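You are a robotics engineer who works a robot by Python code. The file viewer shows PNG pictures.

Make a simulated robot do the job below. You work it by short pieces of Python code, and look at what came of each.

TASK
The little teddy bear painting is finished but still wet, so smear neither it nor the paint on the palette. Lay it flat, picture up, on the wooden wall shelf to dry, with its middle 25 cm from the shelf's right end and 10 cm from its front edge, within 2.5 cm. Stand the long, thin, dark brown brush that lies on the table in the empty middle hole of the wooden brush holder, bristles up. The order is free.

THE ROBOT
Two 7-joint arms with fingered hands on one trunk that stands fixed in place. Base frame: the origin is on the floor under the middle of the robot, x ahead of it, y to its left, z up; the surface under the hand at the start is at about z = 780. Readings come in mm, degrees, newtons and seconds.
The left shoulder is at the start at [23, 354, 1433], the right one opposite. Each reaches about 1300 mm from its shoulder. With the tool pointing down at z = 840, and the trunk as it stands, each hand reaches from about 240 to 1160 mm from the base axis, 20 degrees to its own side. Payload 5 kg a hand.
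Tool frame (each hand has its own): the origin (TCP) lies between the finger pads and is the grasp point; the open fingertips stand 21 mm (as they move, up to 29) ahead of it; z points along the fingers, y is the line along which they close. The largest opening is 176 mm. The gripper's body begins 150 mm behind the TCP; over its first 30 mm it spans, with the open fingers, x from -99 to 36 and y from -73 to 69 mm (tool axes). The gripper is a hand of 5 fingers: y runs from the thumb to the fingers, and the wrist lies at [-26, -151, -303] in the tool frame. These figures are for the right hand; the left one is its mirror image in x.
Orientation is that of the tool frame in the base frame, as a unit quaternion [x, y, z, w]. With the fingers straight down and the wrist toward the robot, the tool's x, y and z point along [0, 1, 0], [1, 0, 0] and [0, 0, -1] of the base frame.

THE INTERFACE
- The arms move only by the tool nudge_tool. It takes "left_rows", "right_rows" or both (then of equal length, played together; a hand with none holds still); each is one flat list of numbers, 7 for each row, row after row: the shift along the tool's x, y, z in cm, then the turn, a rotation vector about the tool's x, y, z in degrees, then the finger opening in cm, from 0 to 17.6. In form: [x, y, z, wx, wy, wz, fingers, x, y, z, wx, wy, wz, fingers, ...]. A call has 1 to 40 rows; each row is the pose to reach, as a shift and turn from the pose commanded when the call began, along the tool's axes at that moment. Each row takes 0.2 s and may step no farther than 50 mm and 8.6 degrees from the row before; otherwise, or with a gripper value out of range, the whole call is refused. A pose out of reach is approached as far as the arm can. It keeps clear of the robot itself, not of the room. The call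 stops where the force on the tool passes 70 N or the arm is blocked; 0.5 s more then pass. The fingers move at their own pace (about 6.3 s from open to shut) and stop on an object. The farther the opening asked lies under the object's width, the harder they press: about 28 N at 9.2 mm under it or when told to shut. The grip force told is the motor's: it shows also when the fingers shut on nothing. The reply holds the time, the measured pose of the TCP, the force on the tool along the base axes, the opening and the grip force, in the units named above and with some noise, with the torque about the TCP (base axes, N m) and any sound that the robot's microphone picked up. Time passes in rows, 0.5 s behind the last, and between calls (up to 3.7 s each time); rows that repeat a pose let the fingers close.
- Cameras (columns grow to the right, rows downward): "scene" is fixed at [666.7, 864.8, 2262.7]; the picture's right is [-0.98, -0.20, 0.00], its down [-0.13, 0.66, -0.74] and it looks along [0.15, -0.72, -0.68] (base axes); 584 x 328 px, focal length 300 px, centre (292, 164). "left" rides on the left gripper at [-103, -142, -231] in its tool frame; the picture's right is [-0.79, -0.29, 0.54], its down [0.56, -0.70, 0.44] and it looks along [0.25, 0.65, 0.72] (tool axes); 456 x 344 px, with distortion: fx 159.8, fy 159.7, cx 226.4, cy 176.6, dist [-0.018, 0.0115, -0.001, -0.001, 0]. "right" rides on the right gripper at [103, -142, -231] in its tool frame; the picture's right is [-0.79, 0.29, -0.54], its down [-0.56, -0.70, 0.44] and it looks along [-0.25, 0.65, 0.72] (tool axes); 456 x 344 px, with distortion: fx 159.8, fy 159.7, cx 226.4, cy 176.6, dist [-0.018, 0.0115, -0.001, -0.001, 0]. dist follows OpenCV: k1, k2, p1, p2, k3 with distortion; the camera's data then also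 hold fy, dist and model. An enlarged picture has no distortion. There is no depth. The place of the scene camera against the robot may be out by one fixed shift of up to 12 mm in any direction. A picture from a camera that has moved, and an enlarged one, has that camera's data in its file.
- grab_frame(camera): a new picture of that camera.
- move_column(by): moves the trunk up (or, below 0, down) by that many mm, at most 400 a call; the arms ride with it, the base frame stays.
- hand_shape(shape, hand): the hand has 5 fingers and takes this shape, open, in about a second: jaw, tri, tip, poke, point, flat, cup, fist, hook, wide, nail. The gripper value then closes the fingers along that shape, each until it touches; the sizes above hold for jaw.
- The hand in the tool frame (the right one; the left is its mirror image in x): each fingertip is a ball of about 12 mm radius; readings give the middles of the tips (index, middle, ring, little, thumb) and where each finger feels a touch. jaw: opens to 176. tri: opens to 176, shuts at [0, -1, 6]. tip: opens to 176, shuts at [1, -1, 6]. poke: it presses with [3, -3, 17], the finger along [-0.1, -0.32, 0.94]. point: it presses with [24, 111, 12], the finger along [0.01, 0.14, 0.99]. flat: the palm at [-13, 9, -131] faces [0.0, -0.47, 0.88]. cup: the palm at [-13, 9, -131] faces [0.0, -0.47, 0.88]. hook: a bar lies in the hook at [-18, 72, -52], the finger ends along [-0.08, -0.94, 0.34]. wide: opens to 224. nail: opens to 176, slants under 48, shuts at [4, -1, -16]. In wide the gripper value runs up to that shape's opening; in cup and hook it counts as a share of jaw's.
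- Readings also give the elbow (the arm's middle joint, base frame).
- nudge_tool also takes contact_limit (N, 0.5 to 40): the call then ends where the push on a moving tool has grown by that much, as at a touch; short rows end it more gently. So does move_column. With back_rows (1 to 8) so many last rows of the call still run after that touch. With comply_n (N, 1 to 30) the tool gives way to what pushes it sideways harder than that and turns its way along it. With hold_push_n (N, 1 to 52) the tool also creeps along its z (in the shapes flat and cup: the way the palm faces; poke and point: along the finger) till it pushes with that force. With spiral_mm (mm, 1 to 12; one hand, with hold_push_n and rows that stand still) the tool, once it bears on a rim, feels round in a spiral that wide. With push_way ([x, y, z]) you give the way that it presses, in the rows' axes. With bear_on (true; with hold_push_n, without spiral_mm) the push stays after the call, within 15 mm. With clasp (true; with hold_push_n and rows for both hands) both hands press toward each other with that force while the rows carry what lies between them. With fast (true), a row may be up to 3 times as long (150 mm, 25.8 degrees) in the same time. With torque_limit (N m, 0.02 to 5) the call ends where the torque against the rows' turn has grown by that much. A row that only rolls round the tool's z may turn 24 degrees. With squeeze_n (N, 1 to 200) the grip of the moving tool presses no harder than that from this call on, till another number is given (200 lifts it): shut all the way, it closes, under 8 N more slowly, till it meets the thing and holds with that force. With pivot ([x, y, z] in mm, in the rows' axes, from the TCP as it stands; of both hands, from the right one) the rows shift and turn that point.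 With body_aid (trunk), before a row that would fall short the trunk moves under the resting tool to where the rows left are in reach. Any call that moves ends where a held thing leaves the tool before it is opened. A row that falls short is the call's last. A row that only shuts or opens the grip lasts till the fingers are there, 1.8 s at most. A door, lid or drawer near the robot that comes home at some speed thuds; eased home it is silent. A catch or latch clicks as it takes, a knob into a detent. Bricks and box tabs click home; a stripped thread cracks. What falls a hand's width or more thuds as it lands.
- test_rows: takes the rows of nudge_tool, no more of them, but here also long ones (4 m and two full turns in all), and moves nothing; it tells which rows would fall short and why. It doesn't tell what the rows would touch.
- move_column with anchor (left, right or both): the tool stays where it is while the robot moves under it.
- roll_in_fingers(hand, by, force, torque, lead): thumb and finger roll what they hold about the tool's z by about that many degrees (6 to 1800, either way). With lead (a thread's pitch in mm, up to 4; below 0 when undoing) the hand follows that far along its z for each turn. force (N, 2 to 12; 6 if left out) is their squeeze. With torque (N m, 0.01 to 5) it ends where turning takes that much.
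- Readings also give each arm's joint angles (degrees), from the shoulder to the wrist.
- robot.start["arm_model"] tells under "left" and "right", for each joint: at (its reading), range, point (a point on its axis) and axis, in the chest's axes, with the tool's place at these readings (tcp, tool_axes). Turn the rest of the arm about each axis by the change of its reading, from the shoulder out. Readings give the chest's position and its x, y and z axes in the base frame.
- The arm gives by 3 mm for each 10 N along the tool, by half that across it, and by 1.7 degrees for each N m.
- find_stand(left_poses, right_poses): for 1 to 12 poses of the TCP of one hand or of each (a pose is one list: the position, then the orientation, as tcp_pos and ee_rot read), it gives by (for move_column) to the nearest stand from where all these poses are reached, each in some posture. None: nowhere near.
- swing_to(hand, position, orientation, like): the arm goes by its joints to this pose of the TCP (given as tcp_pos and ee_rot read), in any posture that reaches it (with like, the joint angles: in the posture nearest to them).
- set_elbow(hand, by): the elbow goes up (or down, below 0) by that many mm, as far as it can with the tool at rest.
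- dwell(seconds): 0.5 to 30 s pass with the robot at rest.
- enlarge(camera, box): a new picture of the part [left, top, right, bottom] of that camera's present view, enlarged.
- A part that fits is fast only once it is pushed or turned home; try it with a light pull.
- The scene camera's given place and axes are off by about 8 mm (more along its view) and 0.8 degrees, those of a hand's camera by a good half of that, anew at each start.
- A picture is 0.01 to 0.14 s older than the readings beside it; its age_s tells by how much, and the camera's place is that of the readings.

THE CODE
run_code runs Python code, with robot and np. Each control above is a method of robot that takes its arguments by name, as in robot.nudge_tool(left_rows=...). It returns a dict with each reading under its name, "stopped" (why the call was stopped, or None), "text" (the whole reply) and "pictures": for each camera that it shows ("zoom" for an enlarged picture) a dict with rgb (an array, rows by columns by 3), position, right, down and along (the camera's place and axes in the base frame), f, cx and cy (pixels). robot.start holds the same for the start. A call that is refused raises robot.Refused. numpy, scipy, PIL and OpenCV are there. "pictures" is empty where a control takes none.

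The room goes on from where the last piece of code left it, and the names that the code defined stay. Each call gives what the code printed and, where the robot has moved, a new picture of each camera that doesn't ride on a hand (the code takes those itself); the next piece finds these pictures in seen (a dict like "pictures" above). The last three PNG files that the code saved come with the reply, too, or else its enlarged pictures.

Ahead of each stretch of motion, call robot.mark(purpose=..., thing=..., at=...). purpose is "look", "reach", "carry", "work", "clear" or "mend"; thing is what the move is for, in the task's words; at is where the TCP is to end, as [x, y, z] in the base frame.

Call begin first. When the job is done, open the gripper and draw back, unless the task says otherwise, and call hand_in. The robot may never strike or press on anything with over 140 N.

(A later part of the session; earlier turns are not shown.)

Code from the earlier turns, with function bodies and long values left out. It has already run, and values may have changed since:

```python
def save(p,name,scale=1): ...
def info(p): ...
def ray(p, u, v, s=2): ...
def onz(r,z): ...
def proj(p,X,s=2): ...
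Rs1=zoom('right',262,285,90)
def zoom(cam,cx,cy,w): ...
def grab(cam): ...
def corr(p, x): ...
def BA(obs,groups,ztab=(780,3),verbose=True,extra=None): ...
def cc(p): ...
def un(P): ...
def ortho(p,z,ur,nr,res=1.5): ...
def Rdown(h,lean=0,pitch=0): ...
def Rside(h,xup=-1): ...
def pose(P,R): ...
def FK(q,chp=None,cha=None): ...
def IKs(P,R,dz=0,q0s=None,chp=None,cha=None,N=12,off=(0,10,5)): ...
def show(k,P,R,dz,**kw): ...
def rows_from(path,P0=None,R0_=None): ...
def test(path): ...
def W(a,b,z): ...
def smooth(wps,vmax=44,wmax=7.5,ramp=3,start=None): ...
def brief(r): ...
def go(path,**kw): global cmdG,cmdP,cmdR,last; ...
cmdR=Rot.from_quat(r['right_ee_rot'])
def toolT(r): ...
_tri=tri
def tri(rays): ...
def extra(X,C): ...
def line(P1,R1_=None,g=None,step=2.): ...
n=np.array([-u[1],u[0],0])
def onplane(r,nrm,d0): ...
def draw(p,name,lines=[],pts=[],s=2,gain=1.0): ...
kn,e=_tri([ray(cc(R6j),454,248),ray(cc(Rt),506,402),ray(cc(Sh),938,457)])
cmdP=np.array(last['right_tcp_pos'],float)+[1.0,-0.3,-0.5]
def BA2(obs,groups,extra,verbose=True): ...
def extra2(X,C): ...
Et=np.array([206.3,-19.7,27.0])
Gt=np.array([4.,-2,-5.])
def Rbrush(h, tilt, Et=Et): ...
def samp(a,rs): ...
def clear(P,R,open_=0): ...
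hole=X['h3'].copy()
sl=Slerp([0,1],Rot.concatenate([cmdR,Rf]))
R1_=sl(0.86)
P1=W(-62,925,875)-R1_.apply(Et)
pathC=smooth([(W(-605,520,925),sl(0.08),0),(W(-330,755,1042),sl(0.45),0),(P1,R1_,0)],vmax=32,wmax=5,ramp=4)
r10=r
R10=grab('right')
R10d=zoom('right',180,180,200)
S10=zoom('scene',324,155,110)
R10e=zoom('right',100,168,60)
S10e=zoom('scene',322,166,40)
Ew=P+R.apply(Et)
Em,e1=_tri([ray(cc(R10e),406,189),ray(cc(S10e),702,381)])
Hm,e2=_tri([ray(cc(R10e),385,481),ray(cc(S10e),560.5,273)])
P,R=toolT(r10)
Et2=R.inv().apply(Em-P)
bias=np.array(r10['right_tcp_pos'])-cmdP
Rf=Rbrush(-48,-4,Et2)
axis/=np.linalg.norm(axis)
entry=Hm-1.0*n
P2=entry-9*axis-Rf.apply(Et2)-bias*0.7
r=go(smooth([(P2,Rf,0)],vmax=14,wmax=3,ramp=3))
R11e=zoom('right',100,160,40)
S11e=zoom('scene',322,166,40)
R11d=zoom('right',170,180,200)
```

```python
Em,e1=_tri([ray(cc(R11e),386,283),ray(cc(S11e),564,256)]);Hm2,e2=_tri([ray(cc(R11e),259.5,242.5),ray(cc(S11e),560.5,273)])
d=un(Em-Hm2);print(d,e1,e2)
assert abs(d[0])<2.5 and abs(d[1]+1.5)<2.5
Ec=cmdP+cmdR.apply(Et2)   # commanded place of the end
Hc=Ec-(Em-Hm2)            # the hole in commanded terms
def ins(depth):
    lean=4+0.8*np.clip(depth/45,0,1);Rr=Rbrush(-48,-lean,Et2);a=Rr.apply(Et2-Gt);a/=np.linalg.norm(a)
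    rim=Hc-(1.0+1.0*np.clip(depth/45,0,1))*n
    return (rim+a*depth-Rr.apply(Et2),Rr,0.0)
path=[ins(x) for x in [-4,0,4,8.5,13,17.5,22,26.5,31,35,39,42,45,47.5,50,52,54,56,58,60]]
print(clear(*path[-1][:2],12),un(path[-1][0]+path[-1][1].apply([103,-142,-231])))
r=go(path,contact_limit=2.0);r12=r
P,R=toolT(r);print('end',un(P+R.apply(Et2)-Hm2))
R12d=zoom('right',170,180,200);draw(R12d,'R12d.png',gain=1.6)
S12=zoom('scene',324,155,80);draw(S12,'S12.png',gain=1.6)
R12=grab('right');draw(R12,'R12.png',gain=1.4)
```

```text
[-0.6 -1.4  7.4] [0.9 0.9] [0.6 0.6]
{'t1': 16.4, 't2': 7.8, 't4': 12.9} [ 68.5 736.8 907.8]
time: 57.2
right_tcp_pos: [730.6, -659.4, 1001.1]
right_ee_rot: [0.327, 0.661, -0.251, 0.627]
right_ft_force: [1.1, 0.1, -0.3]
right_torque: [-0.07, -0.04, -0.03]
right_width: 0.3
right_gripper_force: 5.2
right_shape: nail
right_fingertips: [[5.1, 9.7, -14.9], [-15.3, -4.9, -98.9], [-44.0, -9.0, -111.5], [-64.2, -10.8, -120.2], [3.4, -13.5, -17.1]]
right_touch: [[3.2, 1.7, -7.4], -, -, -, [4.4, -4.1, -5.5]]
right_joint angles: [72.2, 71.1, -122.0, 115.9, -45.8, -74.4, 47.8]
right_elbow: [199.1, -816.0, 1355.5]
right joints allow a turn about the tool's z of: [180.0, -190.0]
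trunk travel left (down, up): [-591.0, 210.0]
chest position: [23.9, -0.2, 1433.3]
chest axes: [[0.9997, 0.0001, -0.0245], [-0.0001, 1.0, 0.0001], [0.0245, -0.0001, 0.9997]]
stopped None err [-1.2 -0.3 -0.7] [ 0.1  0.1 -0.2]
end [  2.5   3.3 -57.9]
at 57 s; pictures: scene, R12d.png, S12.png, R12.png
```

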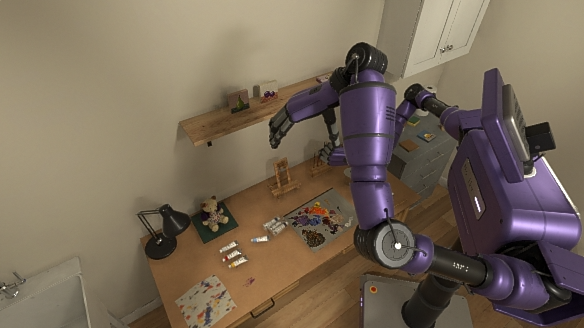

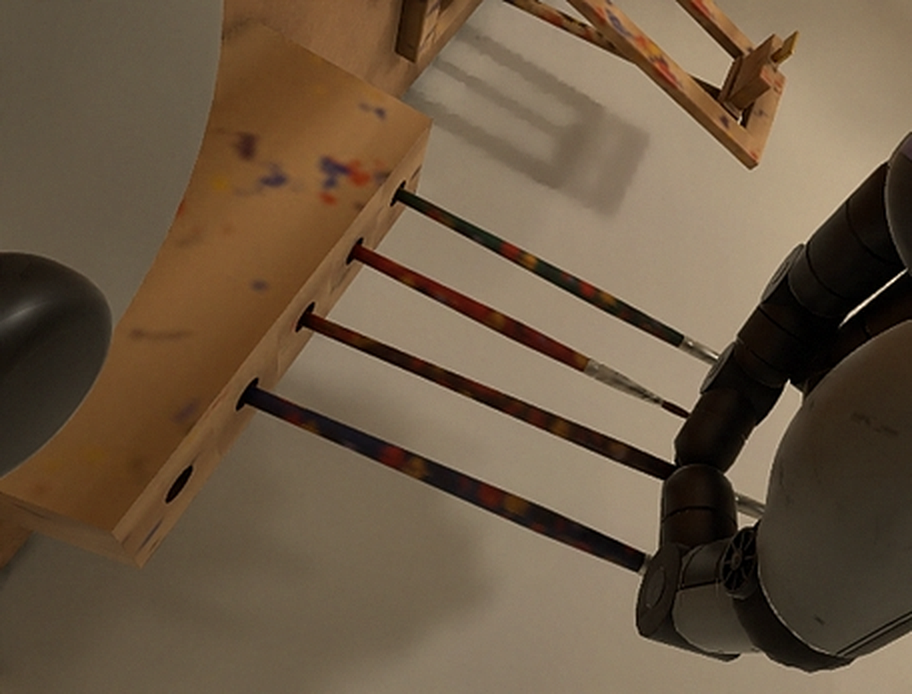

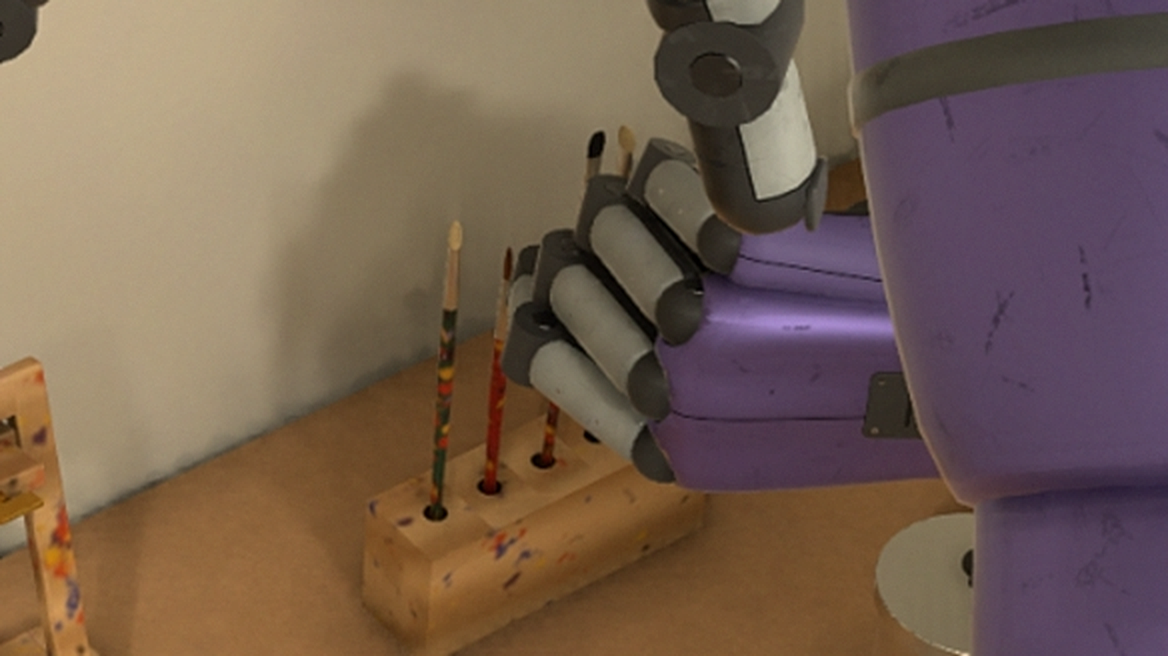

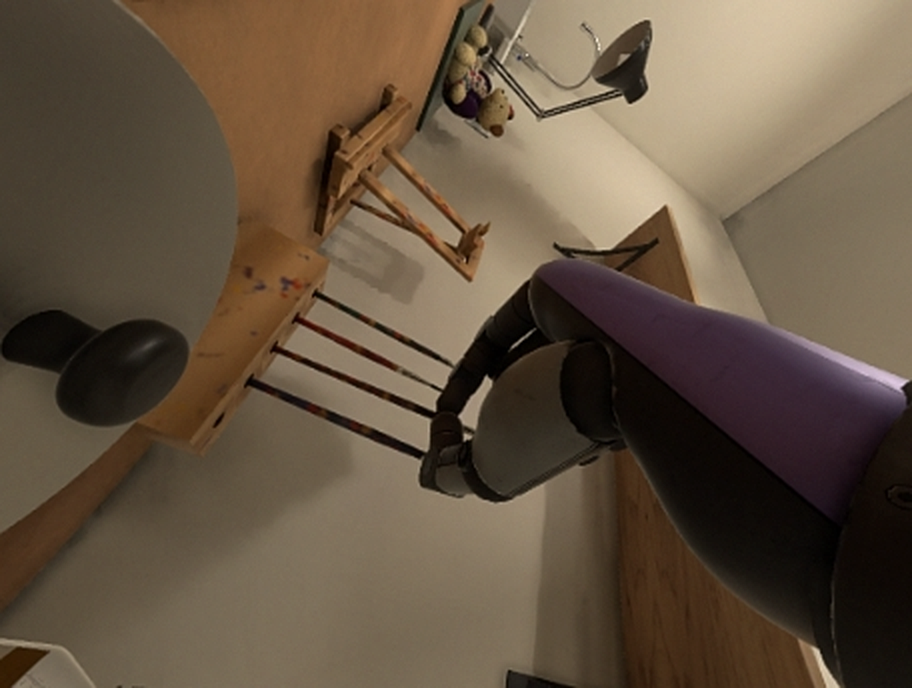

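```python
P0=cmdP.copy();R0c=cmdR
Pe=P0-115*n+[0,0,45]
path=[(P0,R0c,1.7),(P0,R0c,1.7)]+smooth([(P0-25*n+[0,0,3],R0c,2.8),(Pe,R0c,4.5)],vmax=20,ramp=4,start=(P0,R0c,1.7))
t=test(path);print(len(path),t)
assert t.startswith('every row')
robot.mark(purpose='clear',thing='long, thin, dark brown brush',at=[float(a) for a in Pe])
r=go(path)
R13d=zoom('right',190,200,200);draw(R13d,'R13d.png',gain=1.6)
S13=zoom('scene',324,155,80);draw(S13,'S13.png',gain=1.6)
Z13=robot.enlarge(camera='scene',box=[190,130,380,310])['pictures']['zoom'];save(Z13,'Z13.png',2)
```

```text
12 every row is in reach
right fingertips at the last pose, as now bent (base frame): [[647.0, -560.0, 1042.0], [580.0, -510.0, 1069.0], [568.0, -507.0, 1098.0], [560.0, -504.0, 1119.0], [629.0, -574.0, 1043.0]]
time: 61.0
right_tcp_pos: [650.4, -577.5, 1046.5]
right_ee_rot: [0.328, 0.661, -0.248, 0.628]
right_ft_force: [-0.2, 0.1, 0.2]
right_torque: [0.0, -0.05, 0.05]
right_width: 45.9
right_gripper_force: 0.0
right_shape: nail
right_fingertips: [[2.3, 34.8, -13.6], [-14.6, -6.2, -81.6], [-43.3, -12.6, -97.5], [-63.2, -14.4, -108.1], [1.9, -36.7, -17.6]]
right_joint angles: [69.7, 71.5, -121.8, 131.0, -46.2, -85.9, 38.1]
right_elbow: [188.7, -818.1, 1347.9]
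right joints allow a turn about the tool's z of: [200.0, -170.0]
trunk travel left (down, up): [-591.0, 210.0]
chest position: [23.9, -0.2, 1433.7]
chest axes: [[0.9997, 0.0, -0.0244], [0.0, 1.0, 0.0001], [0.0244, -0.0001, 0.9997]]
stopped None err [-0.1  0.2 -0.3] [-0.   0.1  0.1]
at 61 s; pictures: scene, R13d.png, S13.png, Z13.png
```

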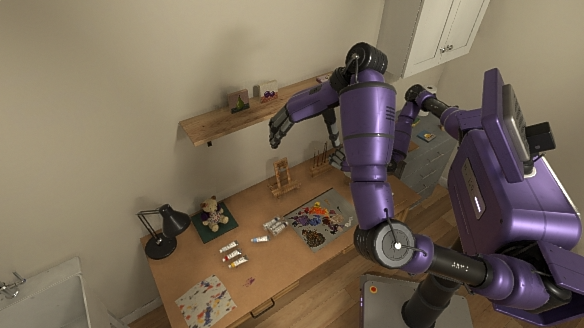

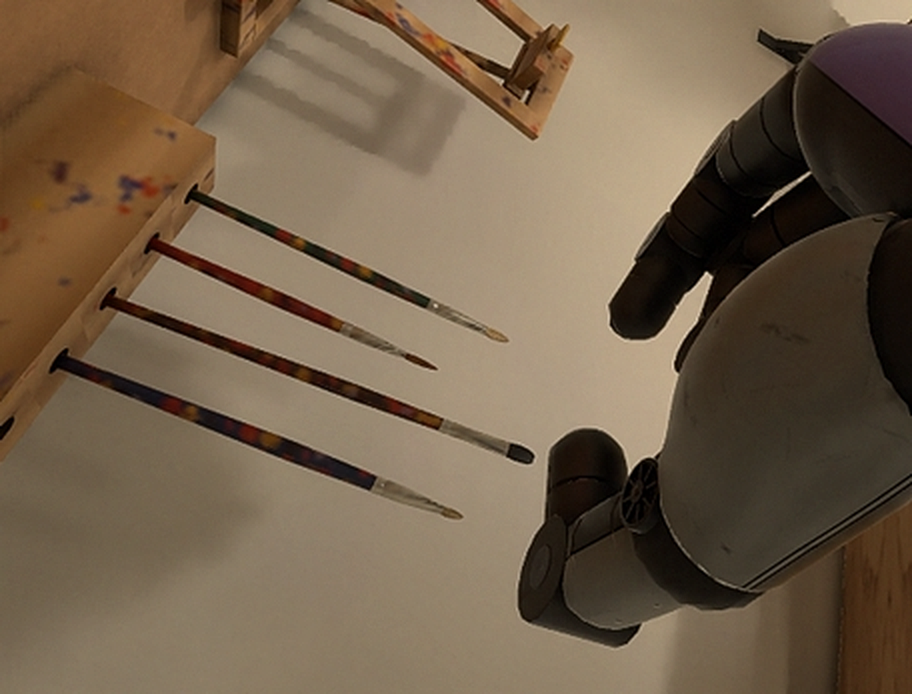

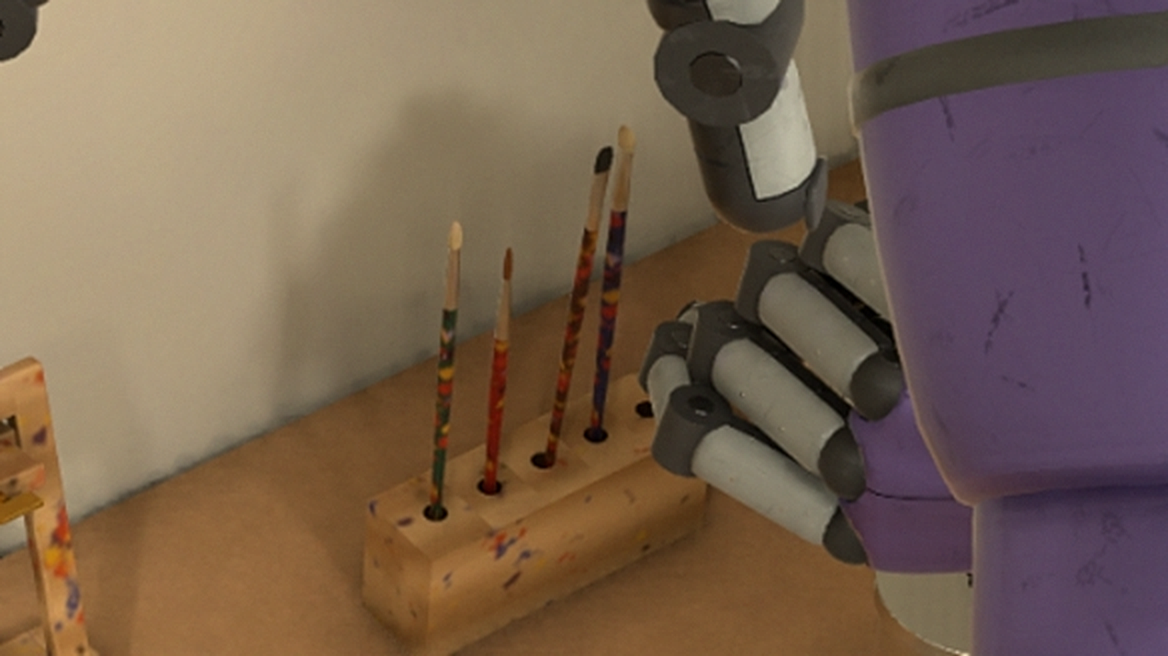

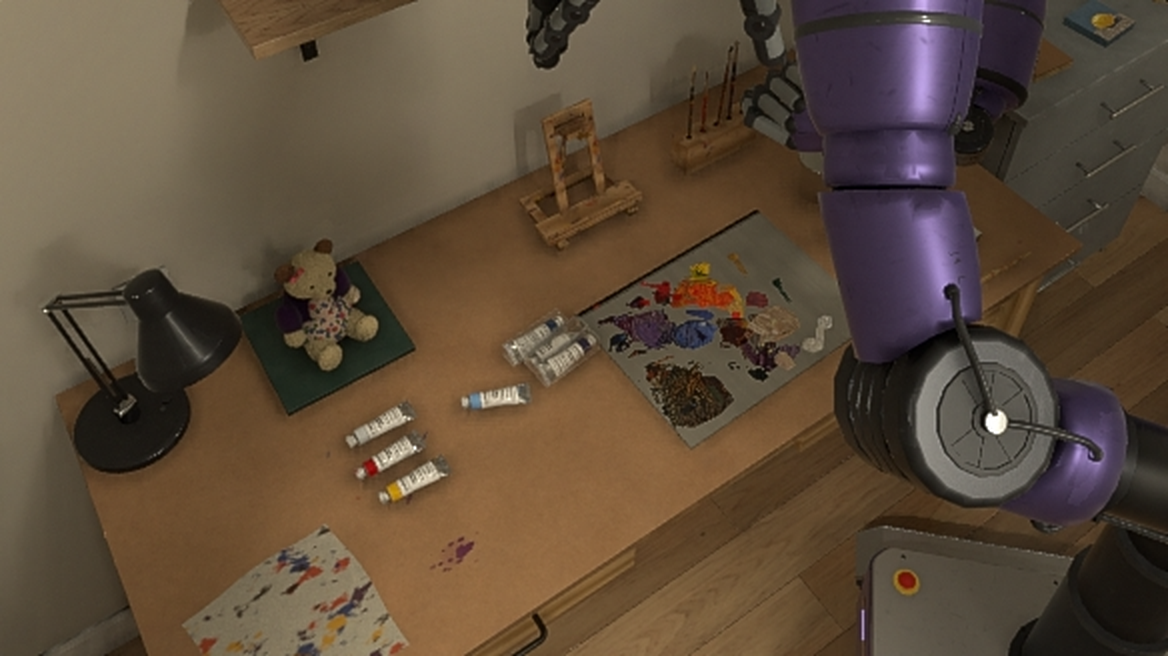

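```python
Tp,e=_tri([ray(cc(R13d),534,459),ray(cc(S13),607,146)]);d=un(Tp-Hm2);print('brush top vs hole',d,e,'lean',np.degrees(np.arctan2(np.hypot(*d[:2]),d[2])))
S14=zoom('scene',322,80,98);save(S14,'S14.png',2)
FR=onz(ray(cc(Rs1),338,668),1430.8)
c=un(onz(ray(cc(S14),516,305),1448.8))-un(FR);print('painting middle from right end / front edge',-(c[0]+50.8),c[1]-50.8)
R14=grab('right');draw(R14,'R14.png',gain=1.4,pts=[kn])
```

```text
brush top vs hole [ -0.9 -23.3 207.1] [0.3 0.3] lean 6.416574847495617
painting middle from right end / front edge 250.5354702949549 101.81739796679604
at 61 s; pictures: S14.png, R14.png
```

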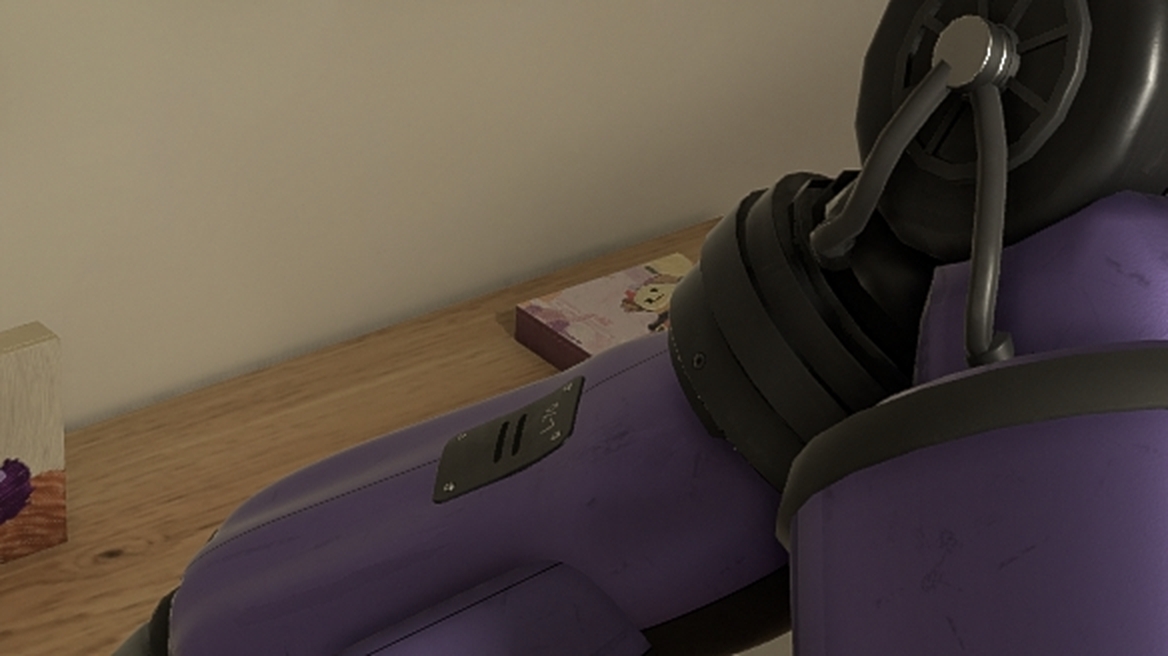

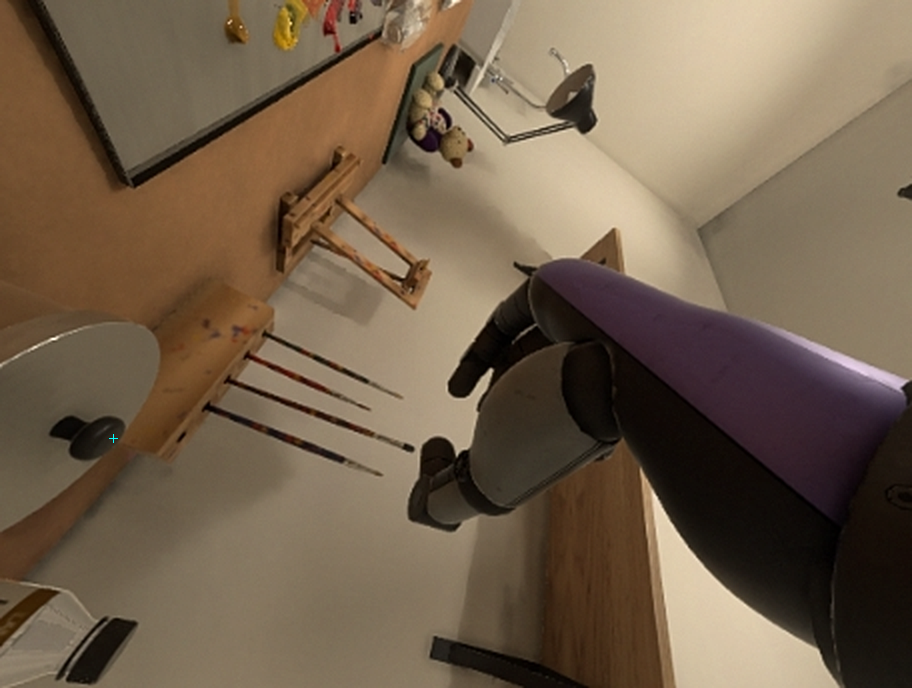

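Request:
hand_in()

```text
Handed in.
```

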